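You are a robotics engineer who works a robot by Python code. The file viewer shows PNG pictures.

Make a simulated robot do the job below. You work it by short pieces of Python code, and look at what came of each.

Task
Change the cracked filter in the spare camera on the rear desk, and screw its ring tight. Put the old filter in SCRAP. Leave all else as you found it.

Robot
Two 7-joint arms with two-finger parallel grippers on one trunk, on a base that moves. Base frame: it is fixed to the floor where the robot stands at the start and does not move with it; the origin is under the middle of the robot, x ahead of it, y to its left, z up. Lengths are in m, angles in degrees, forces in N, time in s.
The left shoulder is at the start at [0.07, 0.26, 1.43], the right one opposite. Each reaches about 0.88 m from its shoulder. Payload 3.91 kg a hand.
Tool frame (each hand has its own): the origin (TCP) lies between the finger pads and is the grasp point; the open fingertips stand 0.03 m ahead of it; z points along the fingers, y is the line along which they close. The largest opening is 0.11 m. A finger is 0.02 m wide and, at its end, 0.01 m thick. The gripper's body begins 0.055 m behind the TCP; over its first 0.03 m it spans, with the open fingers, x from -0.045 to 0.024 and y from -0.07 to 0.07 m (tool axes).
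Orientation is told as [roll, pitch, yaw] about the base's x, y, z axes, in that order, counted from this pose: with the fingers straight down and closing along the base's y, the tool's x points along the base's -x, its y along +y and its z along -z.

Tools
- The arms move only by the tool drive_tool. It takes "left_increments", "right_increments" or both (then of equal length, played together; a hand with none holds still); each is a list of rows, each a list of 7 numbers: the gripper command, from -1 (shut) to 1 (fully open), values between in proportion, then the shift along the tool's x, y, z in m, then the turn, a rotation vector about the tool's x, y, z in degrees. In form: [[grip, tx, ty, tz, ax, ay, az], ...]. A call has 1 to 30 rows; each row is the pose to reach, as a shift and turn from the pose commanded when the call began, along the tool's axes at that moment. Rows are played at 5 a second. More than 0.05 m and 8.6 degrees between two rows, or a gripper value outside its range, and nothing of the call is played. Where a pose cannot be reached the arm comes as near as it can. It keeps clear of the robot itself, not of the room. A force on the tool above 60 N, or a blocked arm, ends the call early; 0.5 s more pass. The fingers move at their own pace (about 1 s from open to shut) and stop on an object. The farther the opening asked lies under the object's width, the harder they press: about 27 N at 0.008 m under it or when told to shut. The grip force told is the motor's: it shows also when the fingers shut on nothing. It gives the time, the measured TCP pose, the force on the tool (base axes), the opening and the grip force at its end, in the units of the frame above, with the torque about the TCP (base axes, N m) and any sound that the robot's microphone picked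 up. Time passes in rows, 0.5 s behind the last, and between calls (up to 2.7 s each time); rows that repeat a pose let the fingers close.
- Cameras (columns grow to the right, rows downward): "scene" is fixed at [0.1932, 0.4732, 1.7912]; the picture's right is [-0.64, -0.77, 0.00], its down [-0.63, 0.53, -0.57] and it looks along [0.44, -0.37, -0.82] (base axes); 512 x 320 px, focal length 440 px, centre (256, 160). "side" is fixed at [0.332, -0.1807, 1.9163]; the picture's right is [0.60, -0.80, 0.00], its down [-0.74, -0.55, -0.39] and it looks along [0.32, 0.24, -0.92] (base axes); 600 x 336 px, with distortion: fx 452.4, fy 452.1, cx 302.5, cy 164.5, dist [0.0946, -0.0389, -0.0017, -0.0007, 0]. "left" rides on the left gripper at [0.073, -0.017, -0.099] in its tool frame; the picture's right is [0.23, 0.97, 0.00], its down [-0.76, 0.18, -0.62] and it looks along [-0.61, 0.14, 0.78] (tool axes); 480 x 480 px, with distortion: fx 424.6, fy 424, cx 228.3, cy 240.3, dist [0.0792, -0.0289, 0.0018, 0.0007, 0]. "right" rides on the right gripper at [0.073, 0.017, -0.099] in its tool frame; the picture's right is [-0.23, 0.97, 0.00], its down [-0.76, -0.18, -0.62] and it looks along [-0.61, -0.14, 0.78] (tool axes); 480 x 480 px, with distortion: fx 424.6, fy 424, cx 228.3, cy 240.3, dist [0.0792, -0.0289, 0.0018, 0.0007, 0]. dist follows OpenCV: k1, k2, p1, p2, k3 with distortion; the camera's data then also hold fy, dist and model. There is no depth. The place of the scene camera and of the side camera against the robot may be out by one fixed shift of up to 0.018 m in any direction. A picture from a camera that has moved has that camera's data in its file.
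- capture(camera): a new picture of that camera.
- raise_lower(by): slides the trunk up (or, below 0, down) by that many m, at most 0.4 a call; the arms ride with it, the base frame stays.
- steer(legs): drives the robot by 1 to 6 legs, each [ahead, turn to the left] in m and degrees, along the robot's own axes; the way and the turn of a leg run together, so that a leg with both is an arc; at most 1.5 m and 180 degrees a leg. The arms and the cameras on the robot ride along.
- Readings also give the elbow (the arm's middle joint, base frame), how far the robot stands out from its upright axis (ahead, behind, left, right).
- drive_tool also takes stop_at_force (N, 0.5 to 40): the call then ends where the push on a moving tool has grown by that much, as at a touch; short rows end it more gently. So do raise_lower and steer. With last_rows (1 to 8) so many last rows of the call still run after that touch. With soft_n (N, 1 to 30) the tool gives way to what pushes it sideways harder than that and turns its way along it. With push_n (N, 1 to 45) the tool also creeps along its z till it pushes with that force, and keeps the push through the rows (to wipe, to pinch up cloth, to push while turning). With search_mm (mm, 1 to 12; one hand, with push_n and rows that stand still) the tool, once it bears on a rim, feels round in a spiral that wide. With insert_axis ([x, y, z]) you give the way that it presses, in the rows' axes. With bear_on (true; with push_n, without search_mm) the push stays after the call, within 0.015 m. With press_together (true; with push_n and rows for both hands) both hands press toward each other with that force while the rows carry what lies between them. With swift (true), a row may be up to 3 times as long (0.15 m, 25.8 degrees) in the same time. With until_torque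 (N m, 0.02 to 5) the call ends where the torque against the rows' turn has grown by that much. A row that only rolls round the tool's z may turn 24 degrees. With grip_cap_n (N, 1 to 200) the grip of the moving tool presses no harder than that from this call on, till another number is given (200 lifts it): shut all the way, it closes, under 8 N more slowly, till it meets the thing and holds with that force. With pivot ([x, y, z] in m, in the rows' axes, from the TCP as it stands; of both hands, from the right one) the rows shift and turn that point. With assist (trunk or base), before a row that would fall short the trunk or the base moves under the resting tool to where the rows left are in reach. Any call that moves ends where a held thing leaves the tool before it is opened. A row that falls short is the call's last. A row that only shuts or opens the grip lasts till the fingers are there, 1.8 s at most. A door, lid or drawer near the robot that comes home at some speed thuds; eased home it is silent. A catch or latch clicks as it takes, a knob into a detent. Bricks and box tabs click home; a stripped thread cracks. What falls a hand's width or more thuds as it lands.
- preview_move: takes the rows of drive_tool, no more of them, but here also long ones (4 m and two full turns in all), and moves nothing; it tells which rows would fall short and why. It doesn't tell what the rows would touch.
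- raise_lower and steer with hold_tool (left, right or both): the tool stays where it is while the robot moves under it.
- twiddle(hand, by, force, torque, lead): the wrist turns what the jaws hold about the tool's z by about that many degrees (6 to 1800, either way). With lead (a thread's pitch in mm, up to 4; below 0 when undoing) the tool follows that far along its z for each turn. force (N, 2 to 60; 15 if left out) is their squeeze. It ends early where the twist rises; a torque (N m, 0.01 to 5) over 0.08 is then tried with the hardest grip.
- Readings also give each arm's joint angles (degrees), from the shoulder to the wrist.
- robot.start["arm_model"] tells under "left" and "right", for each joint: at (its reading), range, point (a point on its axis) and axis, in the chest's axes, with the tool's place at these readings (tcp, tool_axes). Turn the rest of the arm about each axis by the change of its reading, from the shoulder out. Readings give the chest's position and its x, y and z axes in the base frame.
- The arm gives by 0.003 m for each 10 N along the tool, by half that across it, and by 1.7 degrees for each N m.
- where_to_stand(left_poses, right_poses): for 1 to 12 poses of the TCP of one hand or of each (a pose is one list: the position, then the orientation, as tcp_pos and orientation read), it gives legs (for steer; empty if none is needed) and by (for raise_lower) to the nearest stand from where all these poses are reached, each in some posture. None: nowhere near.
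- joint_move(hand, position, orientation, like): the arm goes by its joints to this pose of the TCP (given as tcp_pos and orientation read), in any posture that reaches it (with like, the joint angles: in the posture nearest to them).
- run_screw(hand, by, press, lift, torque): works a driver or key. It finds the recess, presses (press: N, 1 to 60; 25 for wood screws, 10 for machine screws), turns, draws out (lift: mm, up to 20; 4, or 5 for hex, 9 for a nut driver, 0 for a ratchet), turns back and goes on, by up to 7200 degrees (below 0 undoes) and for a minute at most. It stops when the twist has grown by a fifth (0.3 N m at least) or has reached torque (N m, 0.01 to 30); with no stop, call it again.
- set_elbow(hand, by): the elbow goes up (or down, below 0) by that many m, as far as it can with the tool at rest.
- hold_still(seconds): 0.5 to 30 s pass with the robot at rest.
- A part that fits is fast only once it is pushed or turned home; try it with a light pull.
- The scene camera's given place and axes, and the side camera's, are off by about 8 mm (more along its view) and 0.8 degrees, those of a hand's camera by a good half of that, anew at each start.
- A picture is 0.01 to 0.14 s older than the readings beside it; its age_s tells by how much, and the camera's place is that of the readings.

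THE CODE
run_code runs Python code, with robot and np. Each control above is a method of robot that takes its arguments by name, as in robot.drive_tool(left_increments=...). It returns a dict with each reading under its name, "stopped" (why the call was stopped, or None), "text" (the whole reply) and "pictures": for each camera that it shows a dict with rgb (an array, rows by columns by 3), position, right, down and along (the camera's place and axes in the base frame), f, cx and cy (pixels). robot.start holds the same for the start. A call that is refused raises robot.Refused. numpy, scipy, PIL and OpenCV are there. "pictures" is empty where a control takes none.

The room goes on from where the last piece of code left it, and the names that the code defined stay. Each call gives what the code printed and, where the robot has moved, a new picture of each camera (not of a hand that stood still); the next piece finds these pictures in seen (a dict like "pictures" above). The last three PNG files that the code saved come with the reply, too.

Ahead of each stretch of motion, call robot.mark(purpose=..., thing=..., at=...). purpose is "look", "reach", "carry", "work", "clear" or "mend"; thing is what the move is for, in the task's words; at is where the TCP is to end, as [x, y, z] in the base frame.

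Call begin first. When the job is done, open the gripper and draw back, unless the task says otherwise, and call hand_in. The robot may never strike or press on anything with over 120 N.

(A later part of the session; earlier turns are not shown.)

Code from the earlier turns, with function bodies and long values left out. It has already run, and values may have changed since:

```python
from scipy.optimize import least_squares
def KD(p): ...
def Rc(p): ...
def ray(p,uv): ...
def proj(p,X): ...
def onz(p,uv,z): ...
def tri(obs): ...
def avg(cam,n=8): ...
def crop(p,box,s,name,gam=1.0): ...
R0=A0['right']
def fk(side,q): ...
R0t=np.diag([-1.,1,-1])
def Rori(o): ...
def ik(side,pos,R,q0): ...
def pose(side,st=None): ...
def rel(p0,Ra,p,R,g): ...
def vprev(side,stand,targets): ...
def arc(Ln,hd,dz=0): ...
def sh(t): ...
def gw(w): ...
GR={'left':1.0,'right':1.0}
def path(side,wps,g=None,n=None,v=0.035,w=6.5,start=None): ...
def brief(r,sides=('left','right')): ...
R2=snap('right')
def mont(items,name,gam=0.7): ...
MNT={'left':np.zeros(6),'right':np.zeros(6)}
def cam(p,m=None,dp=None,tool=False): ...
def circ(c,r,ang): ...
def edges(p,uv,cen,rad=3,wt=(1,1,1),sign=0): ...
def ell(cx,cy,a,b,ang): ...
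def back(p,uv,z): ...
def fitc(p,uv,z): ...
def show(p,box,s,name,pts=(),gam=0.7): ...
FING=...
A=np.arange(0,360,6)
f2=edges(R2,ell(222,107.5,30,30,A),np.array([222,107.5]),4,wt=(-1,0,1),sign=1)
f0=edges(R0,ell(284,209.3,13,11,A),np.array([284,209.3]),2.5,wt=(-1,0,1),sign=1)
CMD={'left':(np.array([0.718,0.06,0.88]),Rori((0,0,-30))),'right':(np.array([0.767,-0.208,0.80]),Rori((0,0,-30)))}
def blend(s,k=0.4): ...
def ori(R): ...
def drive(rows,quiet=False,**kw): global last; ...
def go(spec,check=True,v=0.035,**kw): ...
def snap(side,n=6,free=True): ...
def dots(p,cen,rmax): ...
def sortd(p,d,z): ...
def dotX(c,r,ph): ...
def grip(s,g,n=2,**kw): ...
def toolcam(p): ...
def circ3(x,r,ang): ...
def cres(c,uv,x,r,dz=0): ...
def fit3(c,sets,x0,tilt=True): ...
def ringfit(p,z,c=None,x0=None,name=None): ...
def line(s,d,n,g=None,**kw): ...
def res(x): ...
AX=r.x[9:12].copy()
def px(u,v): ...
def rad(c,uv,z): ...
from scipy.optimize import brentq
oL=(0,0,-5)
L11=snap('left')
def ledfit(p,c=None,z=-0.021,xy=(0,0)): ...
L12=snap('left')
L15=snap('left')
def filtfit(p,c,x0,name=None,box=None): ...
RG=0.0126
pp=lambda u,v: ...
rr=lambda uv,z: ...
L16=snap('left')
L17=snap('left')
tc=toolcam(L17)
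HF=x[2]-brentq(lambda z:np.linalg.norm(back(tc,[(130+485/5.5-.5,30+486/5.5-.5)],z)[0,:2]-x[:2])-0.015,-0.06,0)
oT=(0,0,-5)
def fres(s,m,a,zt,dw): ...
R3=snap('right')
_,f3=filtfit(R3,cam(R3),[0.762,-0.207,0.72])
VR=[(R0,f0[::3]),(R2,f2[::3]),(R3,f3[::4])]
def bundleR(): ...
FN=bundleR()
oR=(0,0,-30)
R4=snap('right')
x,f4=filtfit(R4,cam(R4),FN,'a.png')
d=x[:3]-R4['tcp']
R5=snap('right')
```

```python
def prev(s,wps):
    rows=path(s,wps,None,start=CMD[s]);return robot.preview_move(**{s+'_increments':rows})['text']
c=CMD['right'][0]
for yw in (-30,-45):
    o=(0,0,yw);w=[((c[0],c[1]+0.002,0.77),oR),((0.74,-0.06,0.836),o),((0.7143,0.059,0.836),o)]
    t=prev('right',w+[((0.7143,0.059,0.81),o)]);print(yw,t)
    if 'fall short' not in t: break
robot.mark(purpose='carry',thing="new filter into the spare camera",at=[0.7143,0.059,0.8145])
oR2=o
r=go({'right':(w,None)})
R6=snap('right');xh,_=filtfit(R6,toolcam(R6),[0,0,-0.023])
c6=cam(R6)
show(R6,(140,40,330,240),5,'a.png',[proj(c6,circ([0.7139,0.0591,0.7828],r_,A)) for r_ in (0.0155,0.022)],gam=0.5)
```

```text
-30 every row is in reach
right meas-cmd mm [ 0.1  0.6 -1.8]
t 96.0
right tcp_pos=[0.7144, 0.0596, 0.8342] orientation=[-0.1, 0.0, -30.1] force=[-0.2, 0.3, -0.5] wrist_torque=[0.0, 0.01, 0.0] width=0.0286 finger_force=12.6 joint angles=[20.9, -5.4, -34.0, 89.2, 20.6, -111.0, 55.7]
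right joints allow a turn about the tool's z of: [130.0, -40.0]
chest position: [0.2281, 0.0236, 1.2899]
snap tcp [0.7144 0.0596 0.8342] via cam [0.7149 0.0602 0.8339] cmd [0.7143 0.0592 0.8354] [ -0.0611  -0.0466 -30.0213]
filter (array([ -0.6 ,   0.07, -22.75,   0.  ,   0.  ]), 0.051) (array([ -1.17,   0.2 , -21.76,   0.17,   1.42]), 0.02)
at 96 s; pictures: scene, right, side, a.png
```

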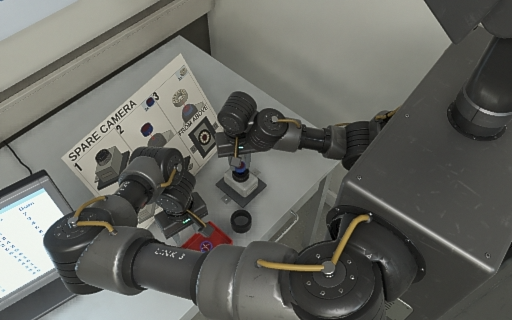

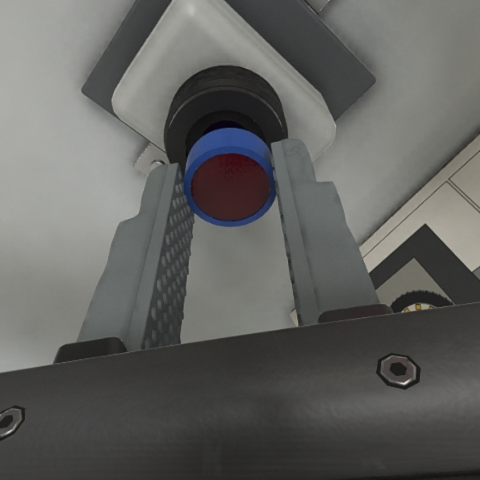

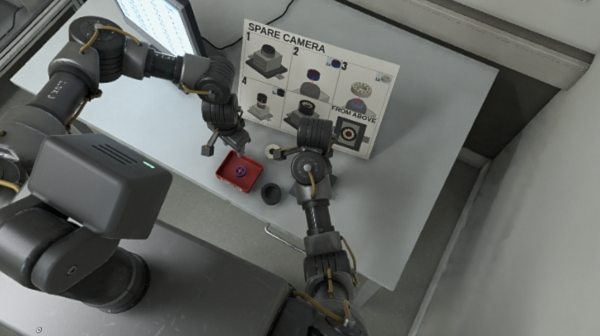

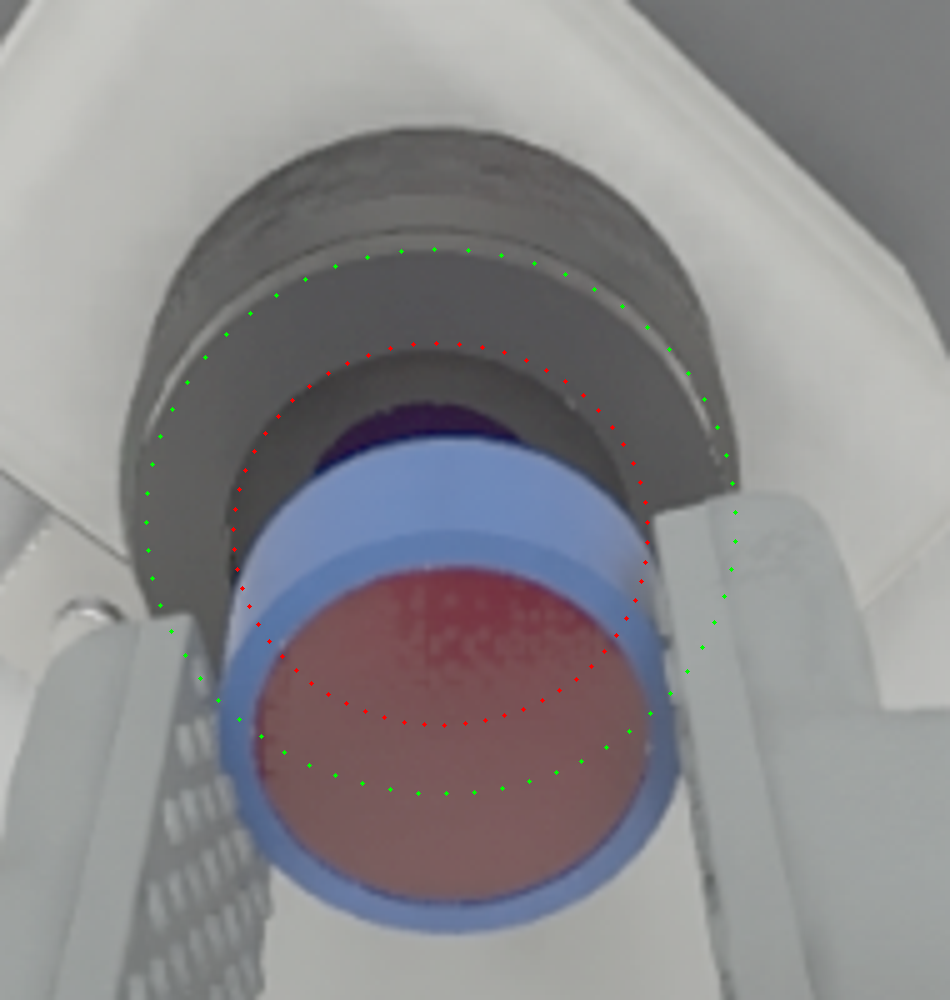

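```python
ZF=0.7828
def bedges(p,c,x,specs,rd=2.5):
    a0=np.degrees(np.arctan2(*(c['position'][:2]-x[:2])[::-1]));out=[]
    for r_,dz,half,sg in specs:
        cc=np.array(x[:3])+[0,0,dz];out.append(edges(p,proj(c,circ(cc,r_,a0+np.arange(-half,half+1,3))),proj(c,cc)[0],rd,sign=sg))
    return out
xf15,_=filtfit(L15,cam(L15),[AX[0],AX[1],0.791])
B0=np.array([xf15[0],xf15[1],ZF]);sp=[(0.022,0,60,1),(0.024,-0.022,55,1)]
es=bedges(L15,cam(L15),B0,sp);RB=[]
for e,s_ in zip(es,sp):
    d=np.linalg.norm(back(cam(L15),e,ZF+s_[1])[:,:2]-B0[:2],axis=1);RB.append(np.median(d));print(np.median(d),np.std(d),fitc(cam(L15),e,ZF+s_[1]))
SP=[(RB[0],0,60,1),(RB[1],-0.022,55,1)]
def barrel(p,specs,x0=None,name=None,box=None,zfix=None):
    c=cam(p);x=np.array(B0 if x0 is None else x0)
    for rd in (3,1.5):
        es=bedges(p,c,x,specs,rd);o=fit3(c,[(e,s_[0],s_[1]) for e,s_ in zip(es,specs)],x[:3],False);x=o[2][:3]
    r2=least_squares(lambda y:np.concatenate([cres(c,e,np.r_[y,ZF,0,0],s_[0],s_[1]) for e,s_ in zip(es,specs)]),x[:2],loss='cauchy',f_scale=0.1,x_scale=.001)
    print('barrel',o[:2],'z fixed',r2.x*1000)
    if name: show(p,box,5,name,es,gam=0.5)
    return x,r2.x
x17,_=barrel(L17,SP)
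e=bedges(L17,cam(L17),x17,[(0.0153,0,70,1)])[0];d=np.linalg.norm(back(cam(L17),e,x17[2])[:,:2]-x17[:2],axis=1);print('pocket',np.median(d),np.std(d));RP=np.median(d)
x6,y6=barrel(R6,SP+[(RP,0,70,1)],name='a.png',box=(140,40,330,240))
def held(p,xh): return p['tcp']+p['R']@(R0t@xh[:3])
print('held',held(R6,xh)*1000,'bottom',held(R6,xh-np.array([0,0,0.0135,0,0]))*1000)
barrel(L16,SP);print(held(L16,np.array([-0.37,-0.15,-22.64])/1000)*1000)
```

```text
filter (array([713.72,  59.19, 791.45,   0.  ,   0.  ]), 0.038) (array([713.47,  59.16, 791.98,   0.05,   0.83]), 0.022)
0.02199999999955587 0.00012101462131929234 (array([0.7136, 0.059 , 0.0219]), 0.042)
0.023685191972099662 0.00012424972124989184 (array([0.7141, 0.059 , 0.024 ]), 0.032)
barrel (array([713.48,  58.7 , 785.12,   0.  ,   0.  ]), 0.033) z fixed [714.1357  58.7616]
pocket 0.015188390342610273 4.8105685024810904e-05
barrel (array([713.21,  58.53, 783.57,   0.  ,  -0.  ]), 0.034) z fixed [713.3866  58.3562]
held [714.0674  60.0113 811.7287] bottom [714.0698  59.9933 798.2287]
barrel (array([713.14,  58.52, 783.48,  -0.  ,   0.  ]), 0.029) z fixed [713.3566  58.539 ]
[713.9031  59.121  791.359 ]
at 96 s; pictures: a.png
```

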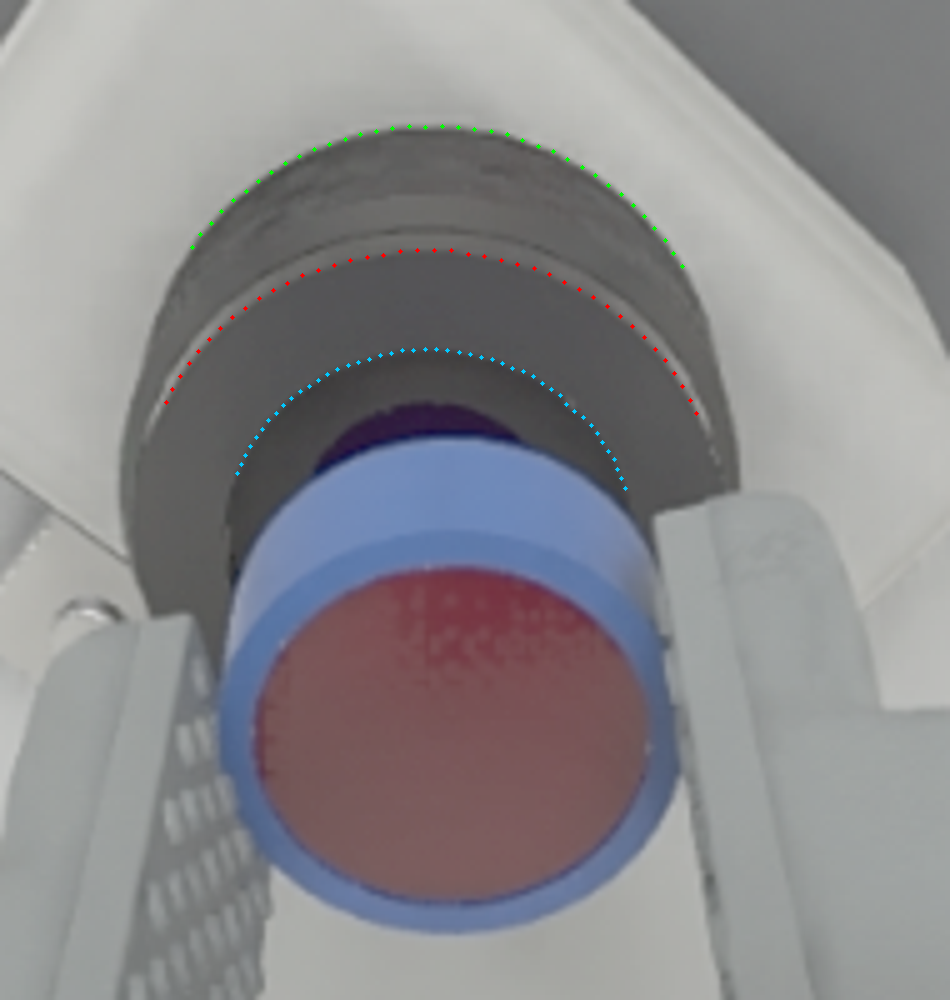

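```python
r=line('right',(-0.0006,-0.0014,-0.012),4)
R7=snap('right');xh,_=filtfit(R7,toolcam(R7),[0,0,-0.023])
x7,y7=barrel(R7,SP,name='a.png',box=(140,40,330,240));print('held',held(R7,xh)*1000)
```

```text
right meas-cmd mm [0.6 1.3 0. ]
t 97.3
right tcp_pos=[0.7143, 0.0591, 0.8234] orientation=[-0.2, 0.0, -30.0] force=[0.2, -0.4, -0.3] wrist_torque=[-0.03, -0.02, -0.02] width=0.0286 finger_force=12.3 joint angles=[20.2, -5.5, -33.6, 87.9, 20.5, -109.0, 55.2]
right joints allow a turn about the tool's z of: [140.0, -50.0]
chest position: [0.2281, 0.0237, 1.2899]
snap tcp [0.7143 0.0591 0.8234] via cam [0.713  0.0592 0.822 ] cmd [0.7139 0.0583 0.8234] [ -0.136   -0.0115 -30.036 ]
filter (array([ -0.54,   0.06, -22.88,   0.  ,   0.  ]), 0.051) (array([ -1.18,   0.2 , -21.76,   0.2 ,   1.51]), 0.023)
barrel (array([712.73,  58.83, 783.69,   0.  ,  -0.  ]), 0.033) z fixed [712.9366  58.6259]
held [713.278   59.1388 800.0343]
at 97 s; pictures: scene, right, side, a.png
```

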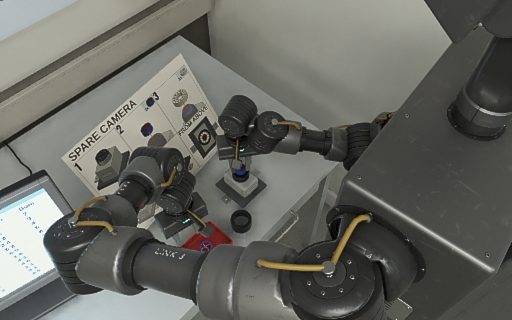

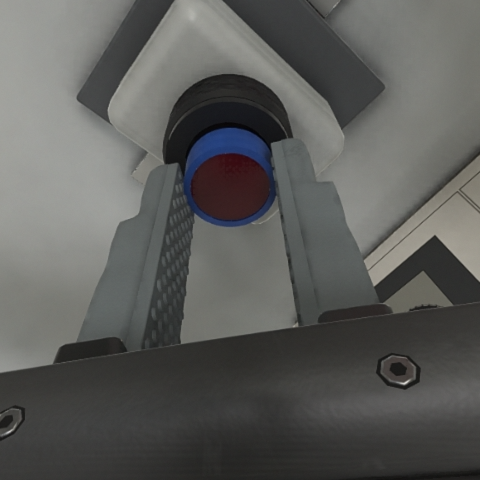

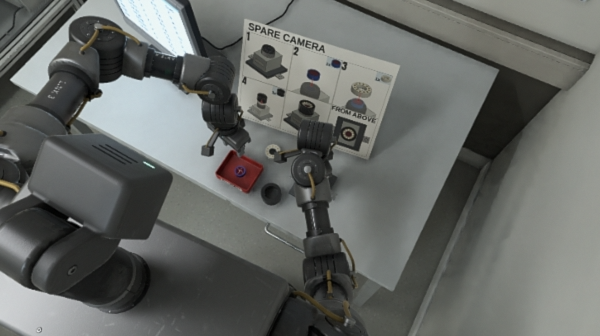

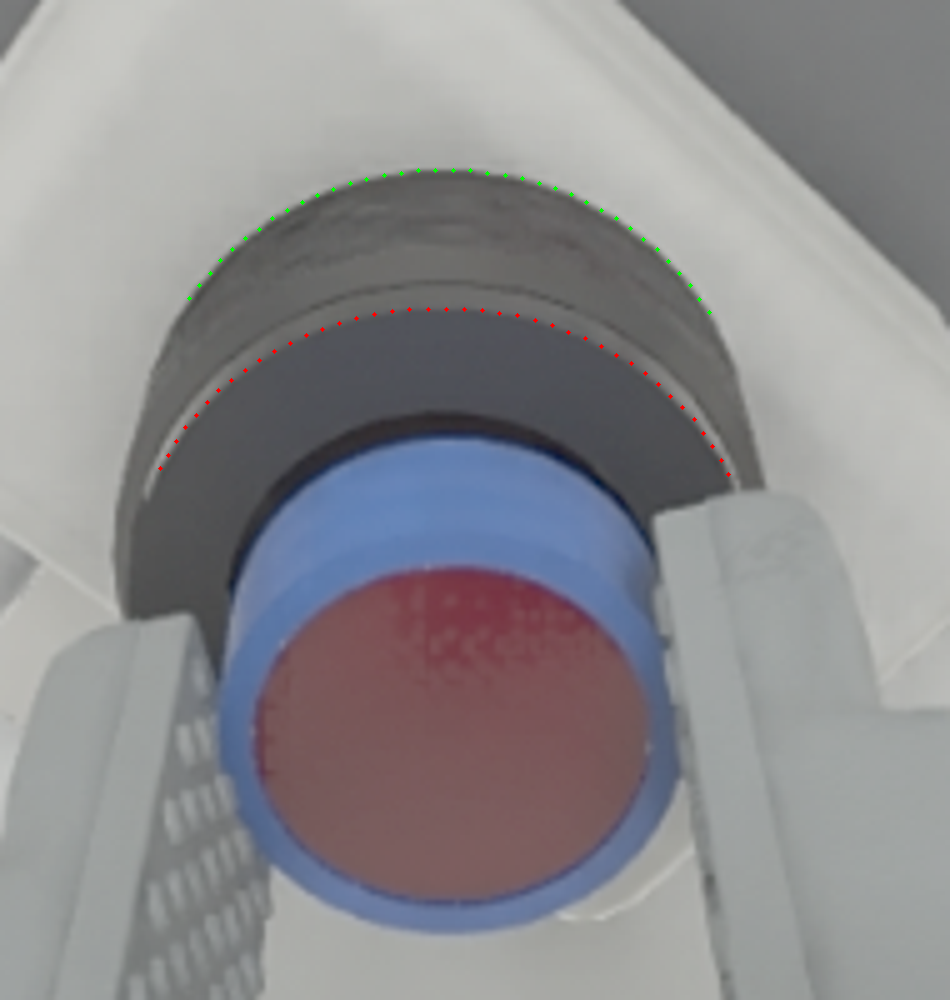

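```python
def insert(s,dxy,depth,n,f,nxy=2):
    c,Rm=CMD[s]
    rows=[rel(c,Rm,c+np.r_[np.array(dxy)*min(1,k/nxy),-depth*k/n],Rm,GR[s]) for k in range(1,n+1)]
    return drive({s:rows},stop_at_force=f)
r=insert('right',(-0.0003,-0.0004),0.012,12,4)
R8=snap('right',free=False);xh,_=filtfit(R8,toolcam(R8),[0,0,-0.023])
x8,y8=barrel(R8,SP,name='a.png',box=(140,40,330,240));print('held',held(R8,xh)*1000)
```

```text
right meas-cmd mm [0.8 1.1 6.8]
t 99.5
right tcp_pos=[0.7144, 0.059, 0.8182] orientation=[-0.2, 0.0, -30.0] force=[-0.1, 0.6, 0.2] wrist_torque=[0.02, -0.03, 0.01] width=0.0286 finger_force=13.1 joint angles=[19.8, -5.5, -33.2, 87.3, 20.5, -108.1, 54.8]
right joints allow a turn about the tool's z of: [150.0, -50.0]
chest position: [0.228, 0.0239, 1.2899]
stopped in row 8 (right hand): the force on the tool changed by as much as was asked; the commanded pose now lies on the row's line, as far along as the tool got
snap tcp [0.7144 0.059  0.8182] via cam [0.7147 0.0571 0.8164] cmd [0.7144 0.059  0.8182] [ -0.123   -0.0287 -30.0483]
filter (array([ -0.58,   0.08, -22.81,   0.  ,   0.  ]), 0.045) (array([ -1.2 ,   0.22, -21.72,   0.24,   1.52]), 0.019)
barrel (array([713.85,  59.26, 783.46,  -0.  ,  -0.  ]), 0.03) z fixed [714.0081  59.1074]
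held [714.0824  58.374  794.4745]
at 99 s; pictures: scene, right, side, a.png
```

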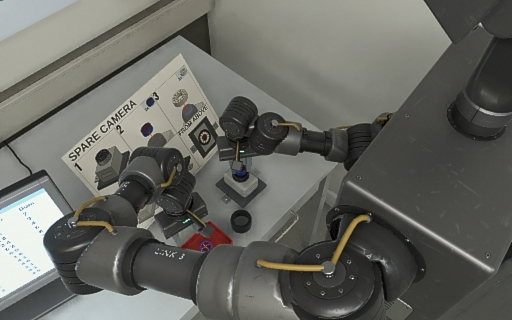

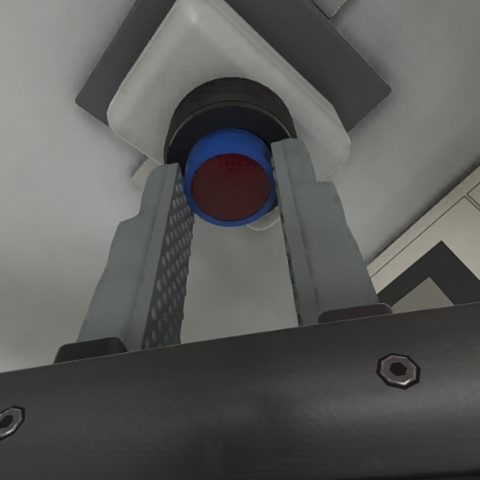

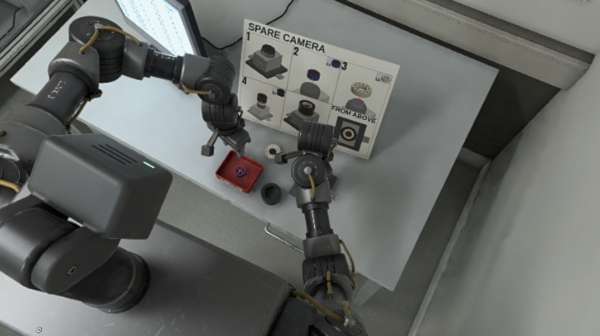

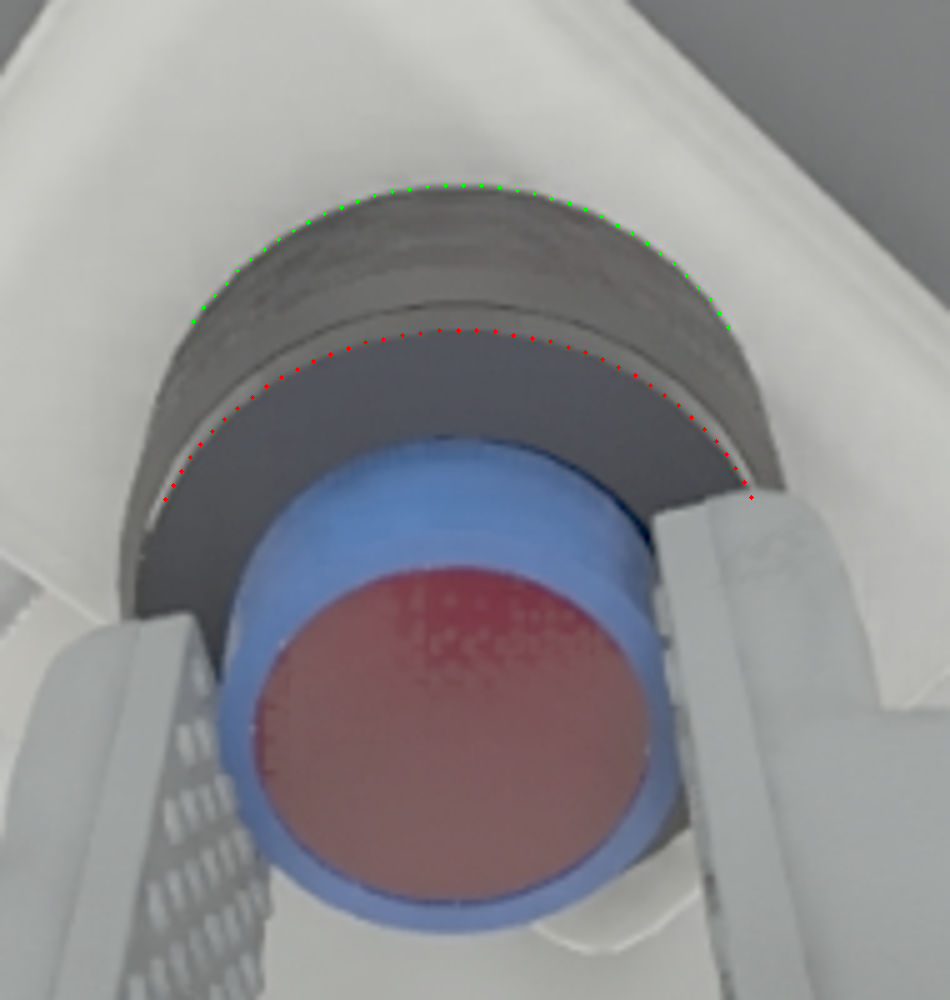

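```python
c,Rm=CMD['right'];dx=np.array([0.0002,0.0007])
rows=[rel(c,Rm,c+np.r_[dx,-z],Rm,-1) for z in (0,0.0002,0.0006,0.0012,0.002,0.0028,0.0036,0.0044,0.0052,0.006)]
r=drive({'right':rows},stop_at_force=4)
R9=snap('right',free=False);xh,_=filtfit(R9,toolcam(R9),[0,0,-0.023])
x9,y9=barrel(R9,SP,name='a.png',box=(140,40,330,240));print('held',held(R9,xh)*1000)
```

```text
right meas-cmd mm [-0.5 -0.9  3.1]
t 102.1
right tcp_pos=[0.7141, 0.0588, 0.8153] orientation=[-0.2, 0.0, -30.0] force=[-0.1, 0.1, 0.7] wrist_torque=[0.01, -0.01, 0.01] width=0.0286 finger_force=12.3 joint angles=[19.7, -5.7, -33.2, 86.6, 20.5, -107.5, 54.8]
right joints allow a turn about the tool's z of: [150.0, -40.0]
chest position: [0.2279, 0.0238, 1.2898]
stopped in row 10 (right hand): the force on the tool changed by as much as was asked; the commanded pose now lies on the row's line, as far along as the tool got
snap tcp [0.7141 0.0588 0.8153] via cam [0.7141 0.0578 0.8142] cmd [0.7141 0.0588 0.8153] [ -0.162   -0.0208 -30.0019]
filter (array([ -0.54,   0.06, -22.88,   0.  ,   0.  ]), 0.04) (array([ -1.14,   0.19, -21.82,   0.17,   1.44]), 0.026)
barrel (array([713.35,  58.49, 783.92,   0.  ,  -0.  ]), 0.026) z fixed [713.6232  58.2275]
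held [713.6421  58.5668 791.8555]
at 102 s; pictures: scene, right, side, a.png
```

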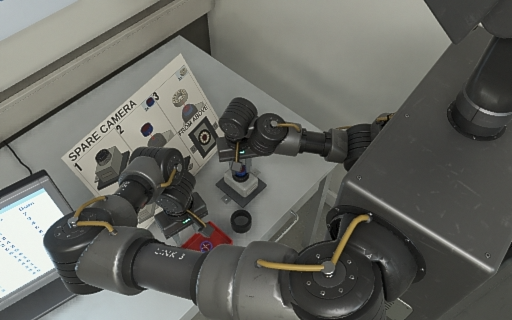

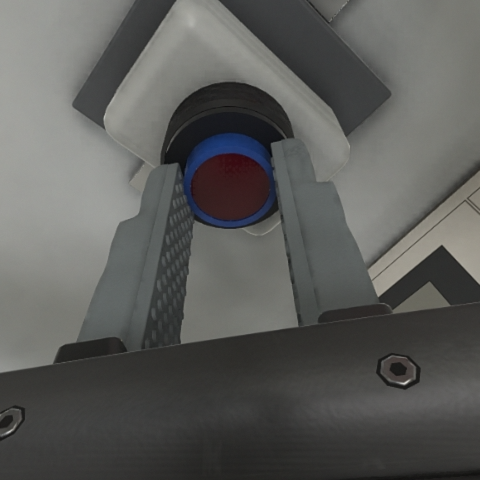

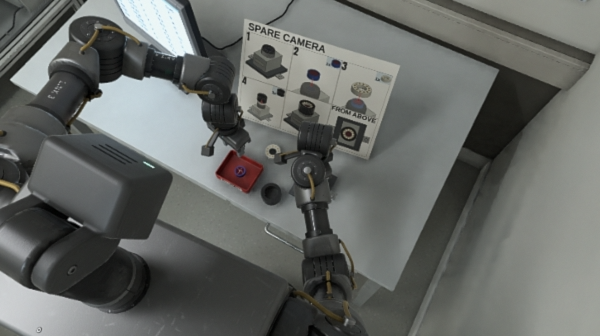

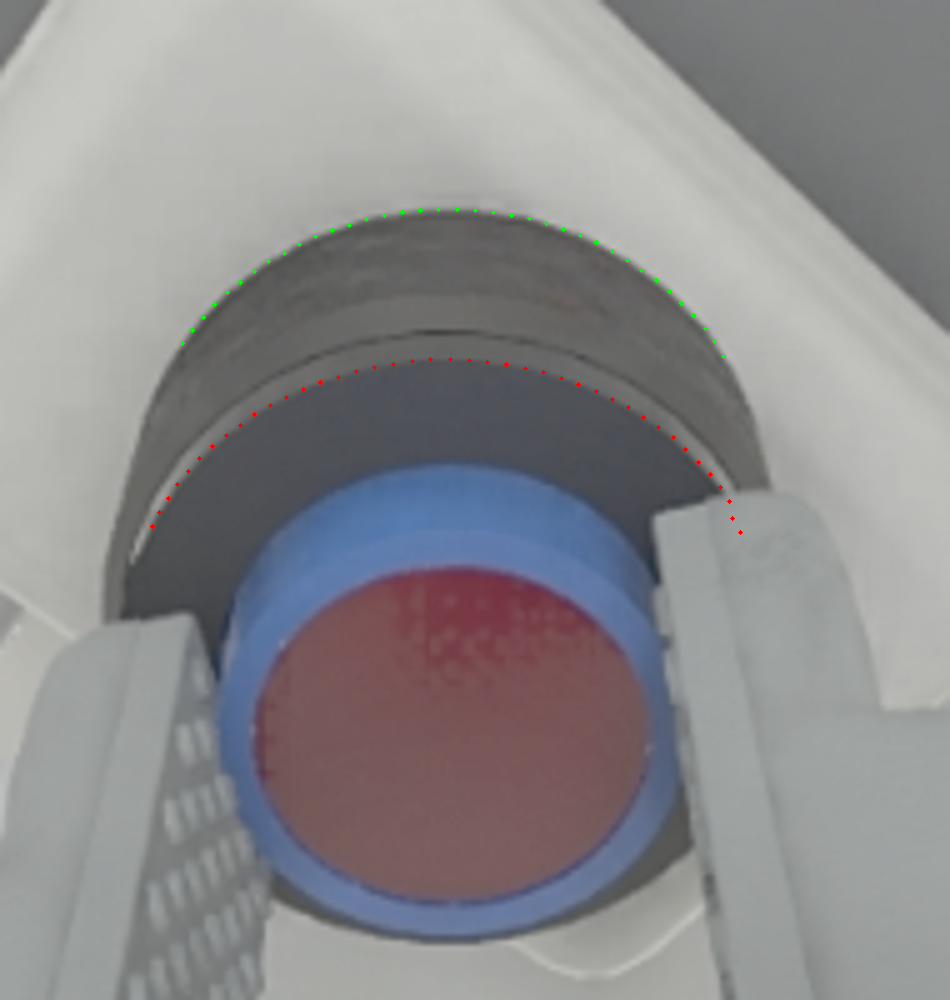

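```python
robot.mark(purpose='clear',thing="new filter",at=[0.76,-0.2,0.82])
r=grip('right',gw(0.046),1,quiet=True)
R10=snap('right',4,free=False);filtfit(R10,cam(R10),[0.7137,0.0586,0.7915]);barrel(R10,SP)
c=CMD['right'][0]
r=go({'right':([((c[0],c[1],0.84),oR),((0.72,0.01,0.845),oR),((0.76,-0.2,0.82),(0,0,-35))],None)})
robot.mark(purpose='reach',thing="lamp ring",at=[0.729,0.215,0.738])
r=go({'left':([((0.725,0.218,0.785),oL),((0.7285,0.2145,0.752),oL)],gw(0.06))},v=0.03)
L18=snap('left');xl=ledfit(L18,cam(L18),0.717,(0.7285,0.2145));print(xl[:3]-L18['tcp'])
```

```text
snap tcp [0.7142 0.0589 0.8151] via cam [0.7142 0.0579 0.814 ] cmd [0.7141 0.0588 0.8153] [ -0.1676  -0.0194 -30.0016]
filter (array([713.61,  58.71, 791.99,   0.  ,   0.  ]), 0.039) (array([713.22,  59.07, 792.89,   0.95,   0.9 ]), 0.026)
barrel (array([713.32,  58.54, 784.  ,  -0.  ,  -0.  ]), 0.028) z fixed [713.6194  58.2645]
right meas-cmd mm [ 0.2 -2.  -0.9]
t 105.6
right tcp_pos=[0.7602, -0.202, 0.8191] orientation=[0.1, 0.0, -35.0] force=[-1.1, 0.1, -0.4] wrist_torque=[0.0, 0.01, 0.0] width=0.0458 finger_force=0.1 joint angles=[12.4, 6.7, -0.5, 97.8, 19.0, -111.2, 27.6]
right joints allow a turn about the tool's z of: [160.0, -10.0]
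chest position: [0.2283, 0.0237, 1.2895]
left meas-cmd mm [-1.1  2.6  1.1]
t 107.4
left tcp_pos=[0.7274, 0.2171, 0.7531] orientation=[0.0, 0.2, -4.8] force=[0.1, 0.2, -0.2] wrist_torque=[-0.01, -0.01, 0.02] width=0.0598 finger_force=0.0 joint angles=[65.9, 5.2, -104.8, 58.7, -63.3, -12.0, 127.8]
left joints allow a turn about the tool's z of: [320.0, -190.0]
chest position: [0.2281, 0.0235, 1.2896]
snap tcp [0.7274 0.2171 0.7531] via cam [0.7282 0.217  0.7521] cmd [0.7281 0.2154 0.7524] [-0.005   0.1831 -4.7982]
LED 12 [728.24 214.09 716.91] 7.1 0.09 | tilt [728.33 214.09 716.75] [-0.08 -0.31] 0.08
[ 0.0003 -0.0024 -0.0356]
at 107 s; pictures: scene, right, left, side
```

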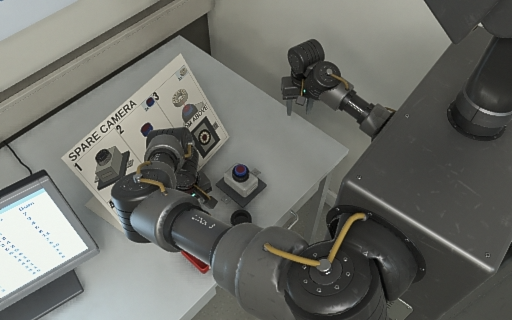

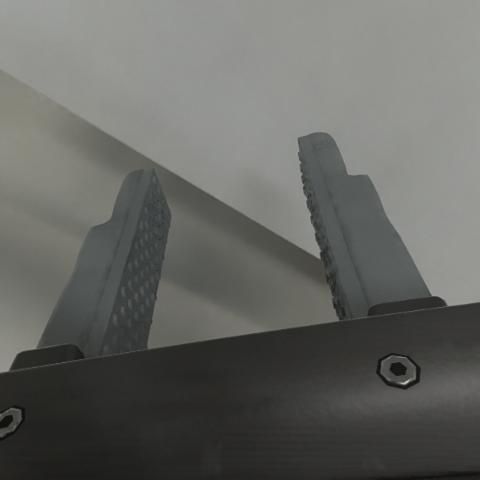

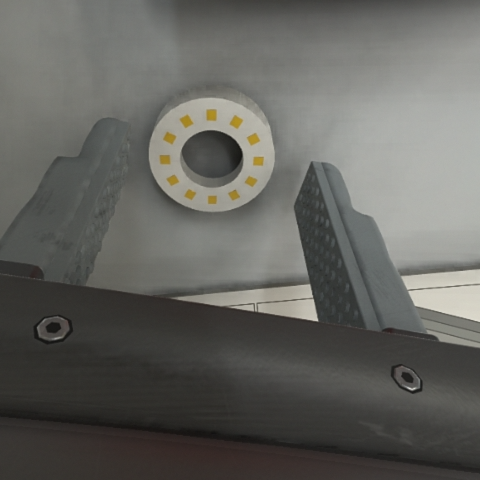

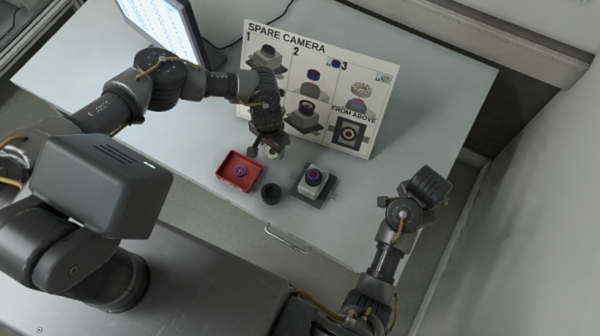

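```python
CMD['left']=(L18['tcp'].copy(),CMD['left'][1])
d=xl[:3]-L18['tcp']
r=line('left',(d[0]+0.0003,d[1]+0.0002,d[2]+0.021),3,g=gw(0.056))
r=grip('left',-1,2,grip_cap_n=14)
L19=snap('left',4);xh=ledfit(L19)
assert abs(r['left_width']-0.0437)<0.001
robot.mark(purpose='carry',thing="lamp ring onto the new filter",at=[0.714,0.059,0.82])
c=CMD['left'][0]
r=go({'left':([((c[0],c[1],0.77),oL),((0.724,0.155,0.84),oL),((0.7143,0.0592,0.838),oL)],None)})
L20=snap('left');xh=ledfit(L20);x20,y20=barrel(L20,SP,name='a.png',box=(125,40,315,240));print('held',held(L20,xh)*1000)
print('reference');xh11=ledfit(L11);barrel(L11,SP[1:]);print(held(L11,xh11)*1000);barrel(L12,SP);print(held(L12,xh11)*1000)
```

```text
left meas-cmd mm [-0.4 -1.  -0.2]
t 108.5
left tcp_pos=[0.7281, 0.2133, 0.7377] orientation=[0.1, 0.2, -4.8] force=[-0.6, -0.3, 0.4] wrist_torque=[0.01, 0.04, 0.05] width=0.0557 finger_force=0.1 joint angles=[64.3, 3.7, -105.5, 54.8, -61.6, -11.4, 125.8]
left joints allow a turn about the tool's z of: [320.0, -180.0]
chest position: [0.2281, 0.0235, 1.2895]
left meas-cmd mm [-0.  -0.7  0.3]
t 109.9
left tcp_pos=[0.7285, 0.2136, 0.7382] orientation=[0.1, 0.2, -4.8] force=[0.6, 0.1, 0.2] wrist_torque=[-0.01, 0.0, 0.0] width=0.0438 finger_force=12.8 joint angles=[64.4, 3.7, -105.5, 54.8, -61.7, -11.4, 125.7]
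left_mean force: [0.08, 0.17, 0.24]
right_mean force: [-0.1, 0.12, -0.12]
left joints allow a turn about the tool's z of: [320.0, -180.0]
chest position: [0.2281, 0.0235, 1.2895]
snap tcp [0.7285 0.2136 0.7382] via cam [0.7291 0.215  0.7371] cmd [0.7285 0.214  0.738 ] [ 0.0608  0.1742 -4.757 ]
LED 12 [ -0.51  -0.2  -20.57] 11.9 0.1 | tilt [ -0.42  -0.19 -20.73] [-0.05 -0.32] 0.09
left meas-cmd mm [-1.5  0.8 -0.5]
t 112.2
left tcp_pos=[0.7128, 0.06, 0.8375] orientation=[0.1, 0.0, -4.7] force=[-0.1, -0.1, -0.7] wrist_torque=[0.0, 0.03, 0.02] width=0.0438 finger_force=12.8 joint angles=[71.5, -11.6, -100.7, 60.4, -75.1, -12.5, 146.1]
left joints allow a turn about the tool's z of: [350.0, -30.0]
chest position: [0.2282, 0.0239, 1.2895]
snap tcp [0.7128 0.06   0.8375] via cam [0.7132 0.0592 0.8361] cmd [0.7138 0.0595 0.8378] [ 0.0852  0.0042 -4.7613]
LED 12 [ -0.51  -0.22 -20.59] 11.8 0.16 | tilt [ -0.35  -0.19 -20.86] [-0.16 -0.56] 0.12
barrel (array([713.38,  58.6 , 783.2 ,  -0.  ,   0.  ]), 0.032) z fixed [713.499   58.6087]
held [712.7256  59.4264 816.5629]
reference
LED 12 [ -1.28  -0.23 -20.98] 11.8 0.15 | tilt [ -1.21  -0.22 -21.12] [ 0.22 -0.22] 0.14
barrel (array([713.25,  59.43, 784.65,   0.  ,  -0.  ]), 0.029) z fixed [713.775   59.4762]
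[713.6336  59.4097 798.9844]
barrel (array([713.79,  58.54, 783.2 ,  -0.  ,   0.  ]), 0.032) z fixed [713.8999  58.5465]
[713.3555  59.3252 822.9473]
at 112 s; pictures: scene, left, side, a.png
```

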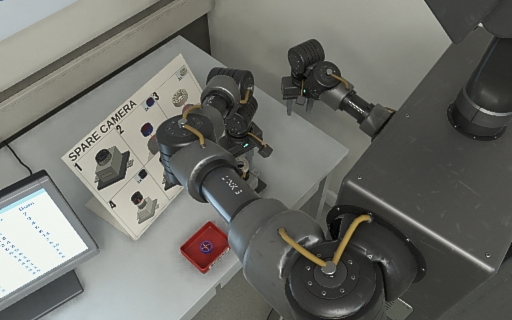

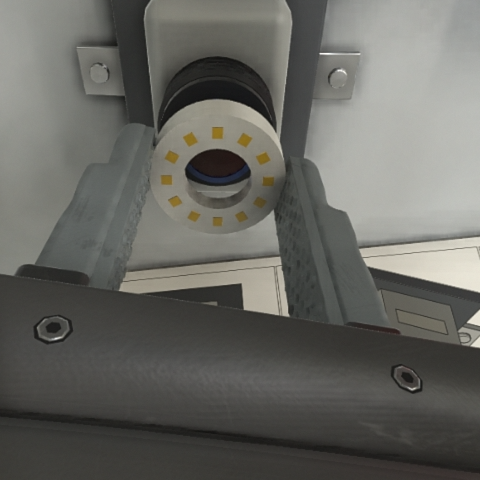

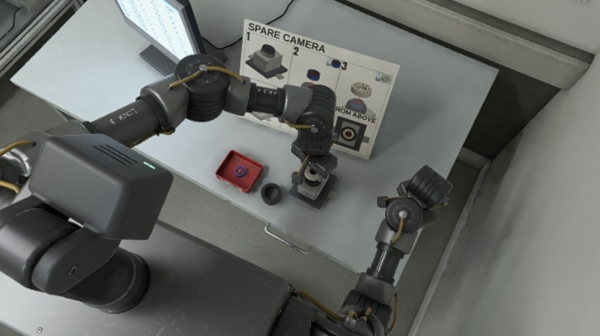

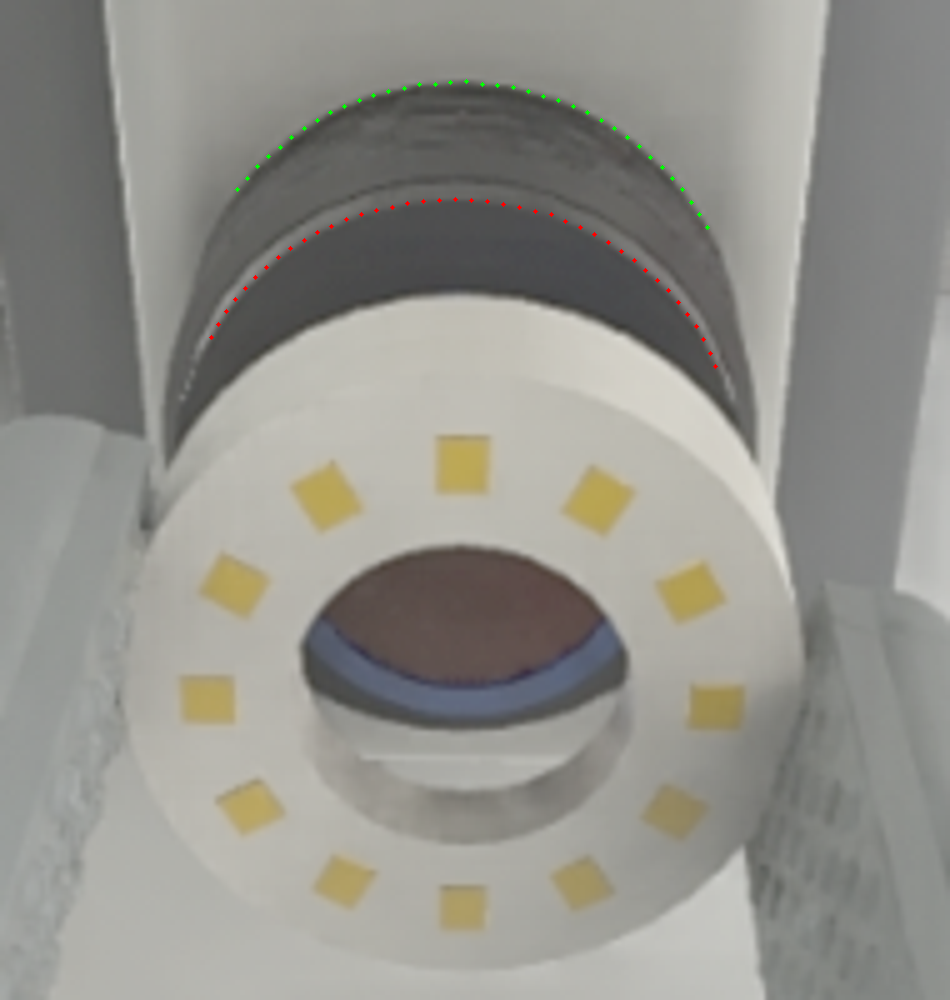

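```python
r=insert('left',(0.0006,-0.0006),0.022,14,4,nxy=3)
L21=snap('left',free=False);xh=ledfit(L21);x21,y21=barrel(L21,SP[1:],name='a.png',box=(125,40,315,240));print('held',held(L21,xh)*1000)
```

```text
left meas-cmd mm [ 0.7 -1.1  4.3]
t 115.5
left tcp_pos=[0.7151, 0.0578, 0.8201] orientation=[0.1, 0.0, -4.7] force=[0.3, -0.3, 0.0] wrist_torque=[0.01, 0.02, -0.03] width=0.0438 finger_force=12.7 joint angles=[69.8, -12.6, -101.9, 56.5, -73.0, -12.5, 143.3]
left joints allow a turn about the tool's z of: [340.0, -40.0]
chest position: [0.2279, 0.0234, 1.2895]
stopped in row 14 (left hand): the force on the tool changed by as much as was asked; the commanded pose now lies on the row's line, as far along as the tool got
snap tcp [0.7151 0.0578 0.8201] via cam [0.7152 0.0591 0.8194] cmd [0.7151 0.0578 0.8201] [ 0.1137  0.0502 -4.6984]
LED 12 [ -0.48  -0.18 -20.6 ] 11.9 0.09 | tilt [ -0.47  -0.17 -20.63] [-0.3 -0.1] 0.07
barrel (array([712.84,  58.76, 785.1 ,   0.  ,  -0.  ]), 0.004) z fixed [713.4858  58.8277]
held [714.6269  58.3372 799.1313]
at 116 s; pictures: scene, left, side, a.png
```

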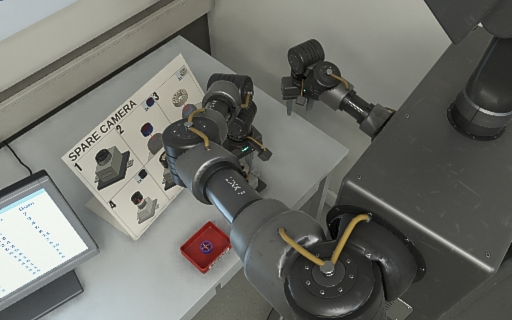

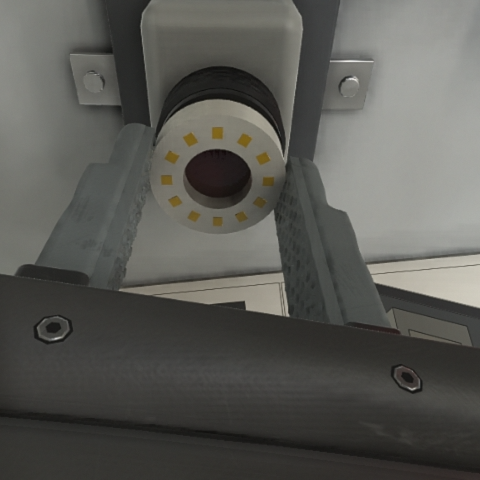

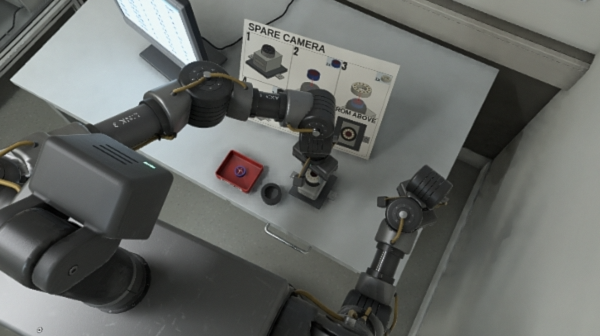

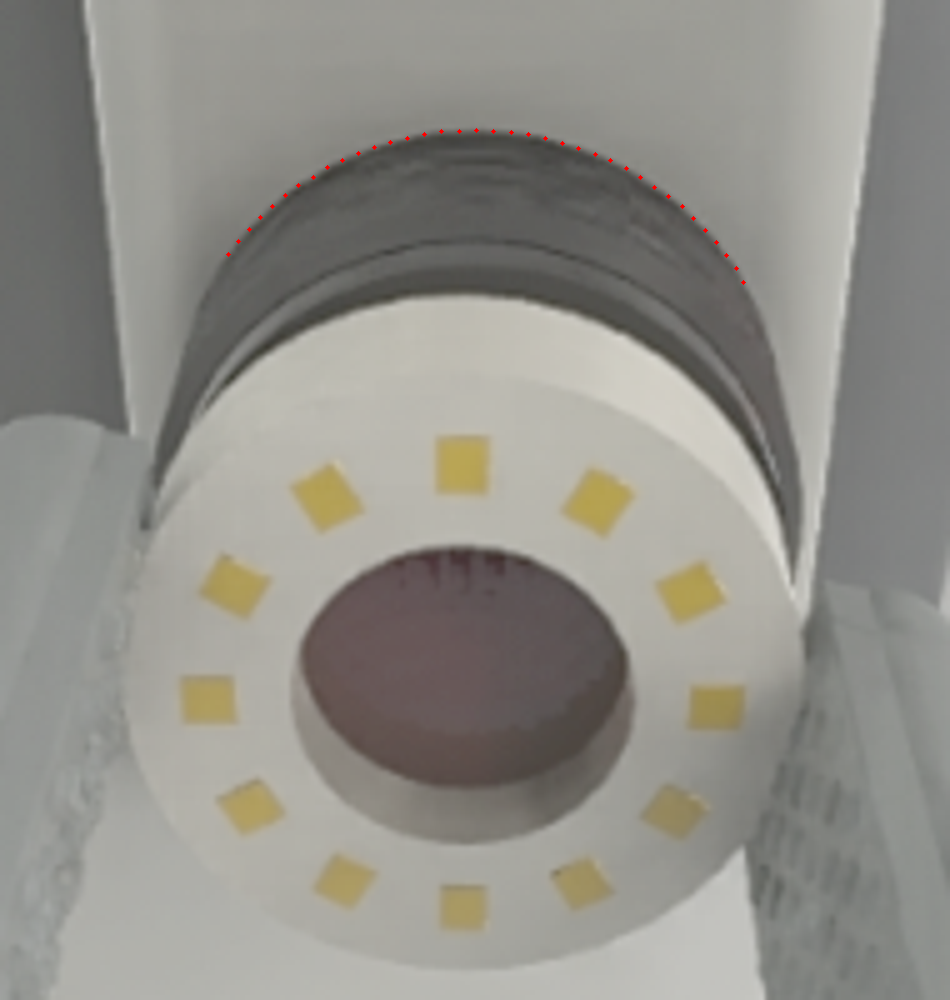

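```python
r=line('left',(-0.001,0.0004,0),2,stop_at_force=5)
L22=snap('left',free=False);xh=ledfit(L22);x22,y22=barrel(L22,SP[1:],name='a.png',box=(125,40,315,240));print('held',held(L22,xh)*1000)
```

```text
left meas-cmd mm [-0.9  1.2  0. ]
t 116.3
left tcp_pos=[0.7132, 0.0594, 0.8201] orientation=[0.1, 0.0, -4.7] force=[0.6, 0.0, 0.9] wrist_torque=[-0.05, -0.03, 0.01] width=0.0438 finger_force=12.9 joint angles=[69.7, -12.3, -101.8, 57.3, -73.1, -12.8, 143.7]
left joints allow a turn about the tool's z of: [340.0, -40.0]
chest position: [0.2281, 0.0234, 1.2895]
snap tcp [0.7132 0.0594 0.8201] via cam [0.7155 0.0598 0.8194] cmd [0.7141 0.0582 0.8201] [ 0.0776  0.0434 -4.7082]
LED 12 [ -0.44  -0.19 -20.67] 11.9 0.11 | tilt [ -0.39  -0.17 -20.75] [-0.31 -0.23] 0.09
barrel (array([712.4 ,  59.17, 785.56,   0.  ,  -0.  ]), 0.023) z fixed [713.1868  59.2448]
held [713.8728  59.4746 799.0683]
at 116 s; pictures: scene, side, a.png
```

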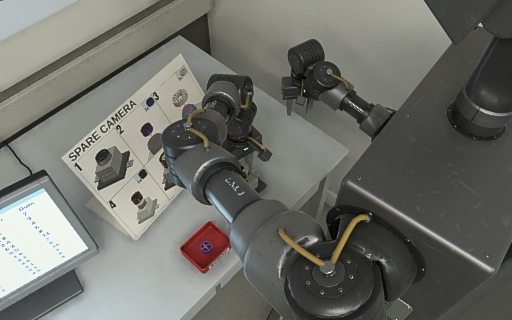

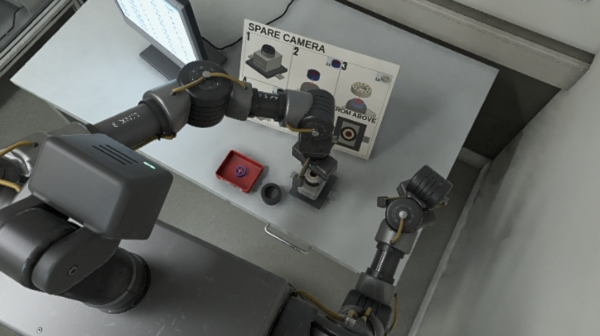

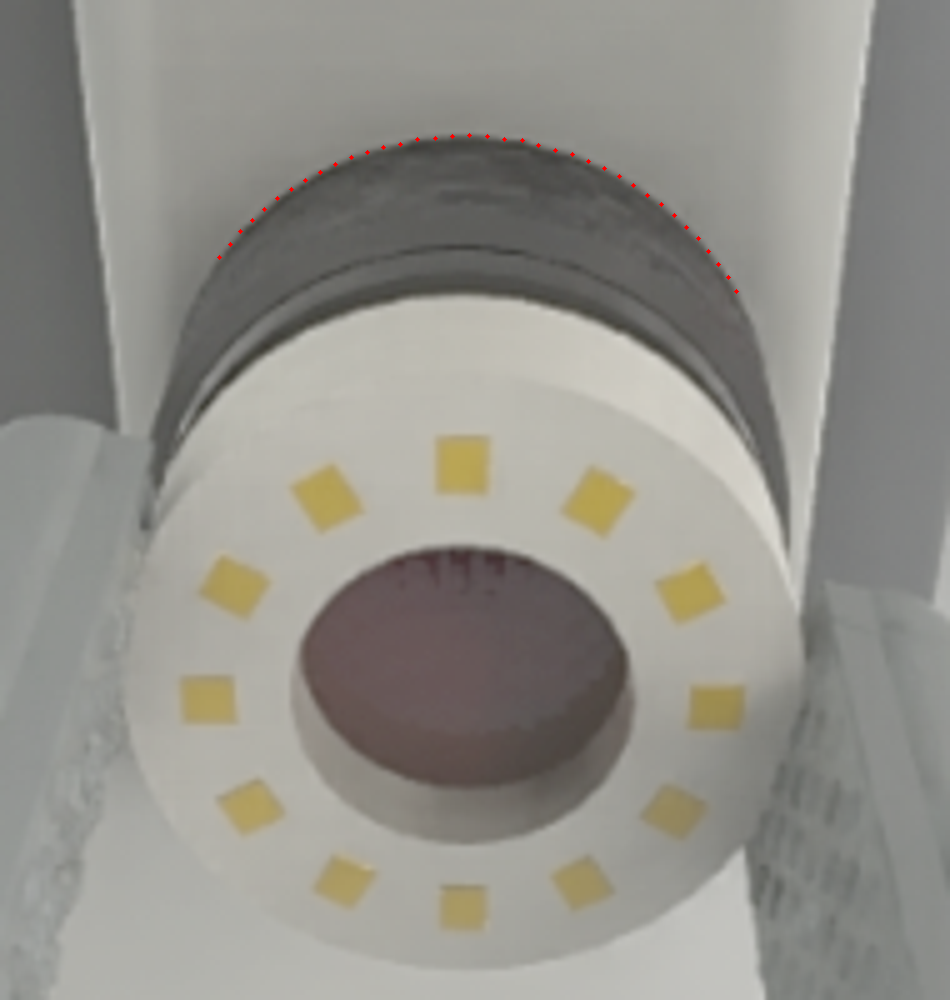

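```python
CMD['left']=(L22['tcp'].copy(),CMD['left'][1])
robot.mark(purpose='clear',thing="lamp ring",at=[0.714,0.059,0.845])
r=grip('left',gw(0.072),1,quiet=True)
L23=snap('left');xl=ledfit(L23,cam(L23),AX[2],AX[:2]);barrel(L23,SP[1:])
robot.mark(purpose='reach',thing="spare camera's ring",at=[0.62,0.135,0.744])
c=CMD['left'][0];oG=(0,0,-68)
r=go({'left':([((c[0],c[1],0.842),oL),((0.645,0.115,0.84),(0,0,-50)),((0.6197,0.1358,0.79),oG),((0.6197,0.1358,0.765),oG)],None)})
L24=snap('left');xr=ringfit(L24,0,cam(L24),[0.6197,0.1358,0.736]);print(xr[:3]-L24['tcp'])
```

```text
snap tcp [0.7134 0.0594 0.8199] via cam [0.7156 0.0597 0.8192] cmd [0.714  0.0595 0.8198] [ 0.0886  0.0329 -4.704 ]
LED 12 [713.65  59.44 799.29] 7.2 0.11 | tilt [713.73  59.45 799.17] [-0.05 -0.24] 0.1
barrel (array([712.85,  58.79, 785.1 ,   0.  ,  -0.  ]), 0.031) z fixed [713.5053  58.8543]
left meas-cmd mm [ 0.5  1.1 -0.8]
t 120.4
left tcp_pos=[0.6202, 0.1369, 0.7642] orientation=[-0.2, 0.1, -68.5] force=[1.1, 0.2, 0.6] wrist_torque=[0.0, -0.01, 0.0] width=0.0716 finger_force=0.1 joint angles=[69.4, 1.1, -117.1, 85.8, -61.3, -18.5, 95.2]
left joints allow a turn about the tool's z of: [280.0, -90.0]
chest position: [0.2282, 0.0236, 1.2896]
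snap tcp [0.6202 0.1369 0.7642] via cam [0.6207 0.1379 0.7635] cmd [0.6199 0.1362 0.7647] [ -0.0992   0.1111 -68.32  ]
(array([620.14, 136.55, 735.69,   0.  ,   0.  ]), 0.036) (array([620.13, 136.56, 735.72,   0.03,   0.03]), 0.037)
[-0.0001 -0.0004 -0.0285]
at 120 s; pictures: scene, left, side
```

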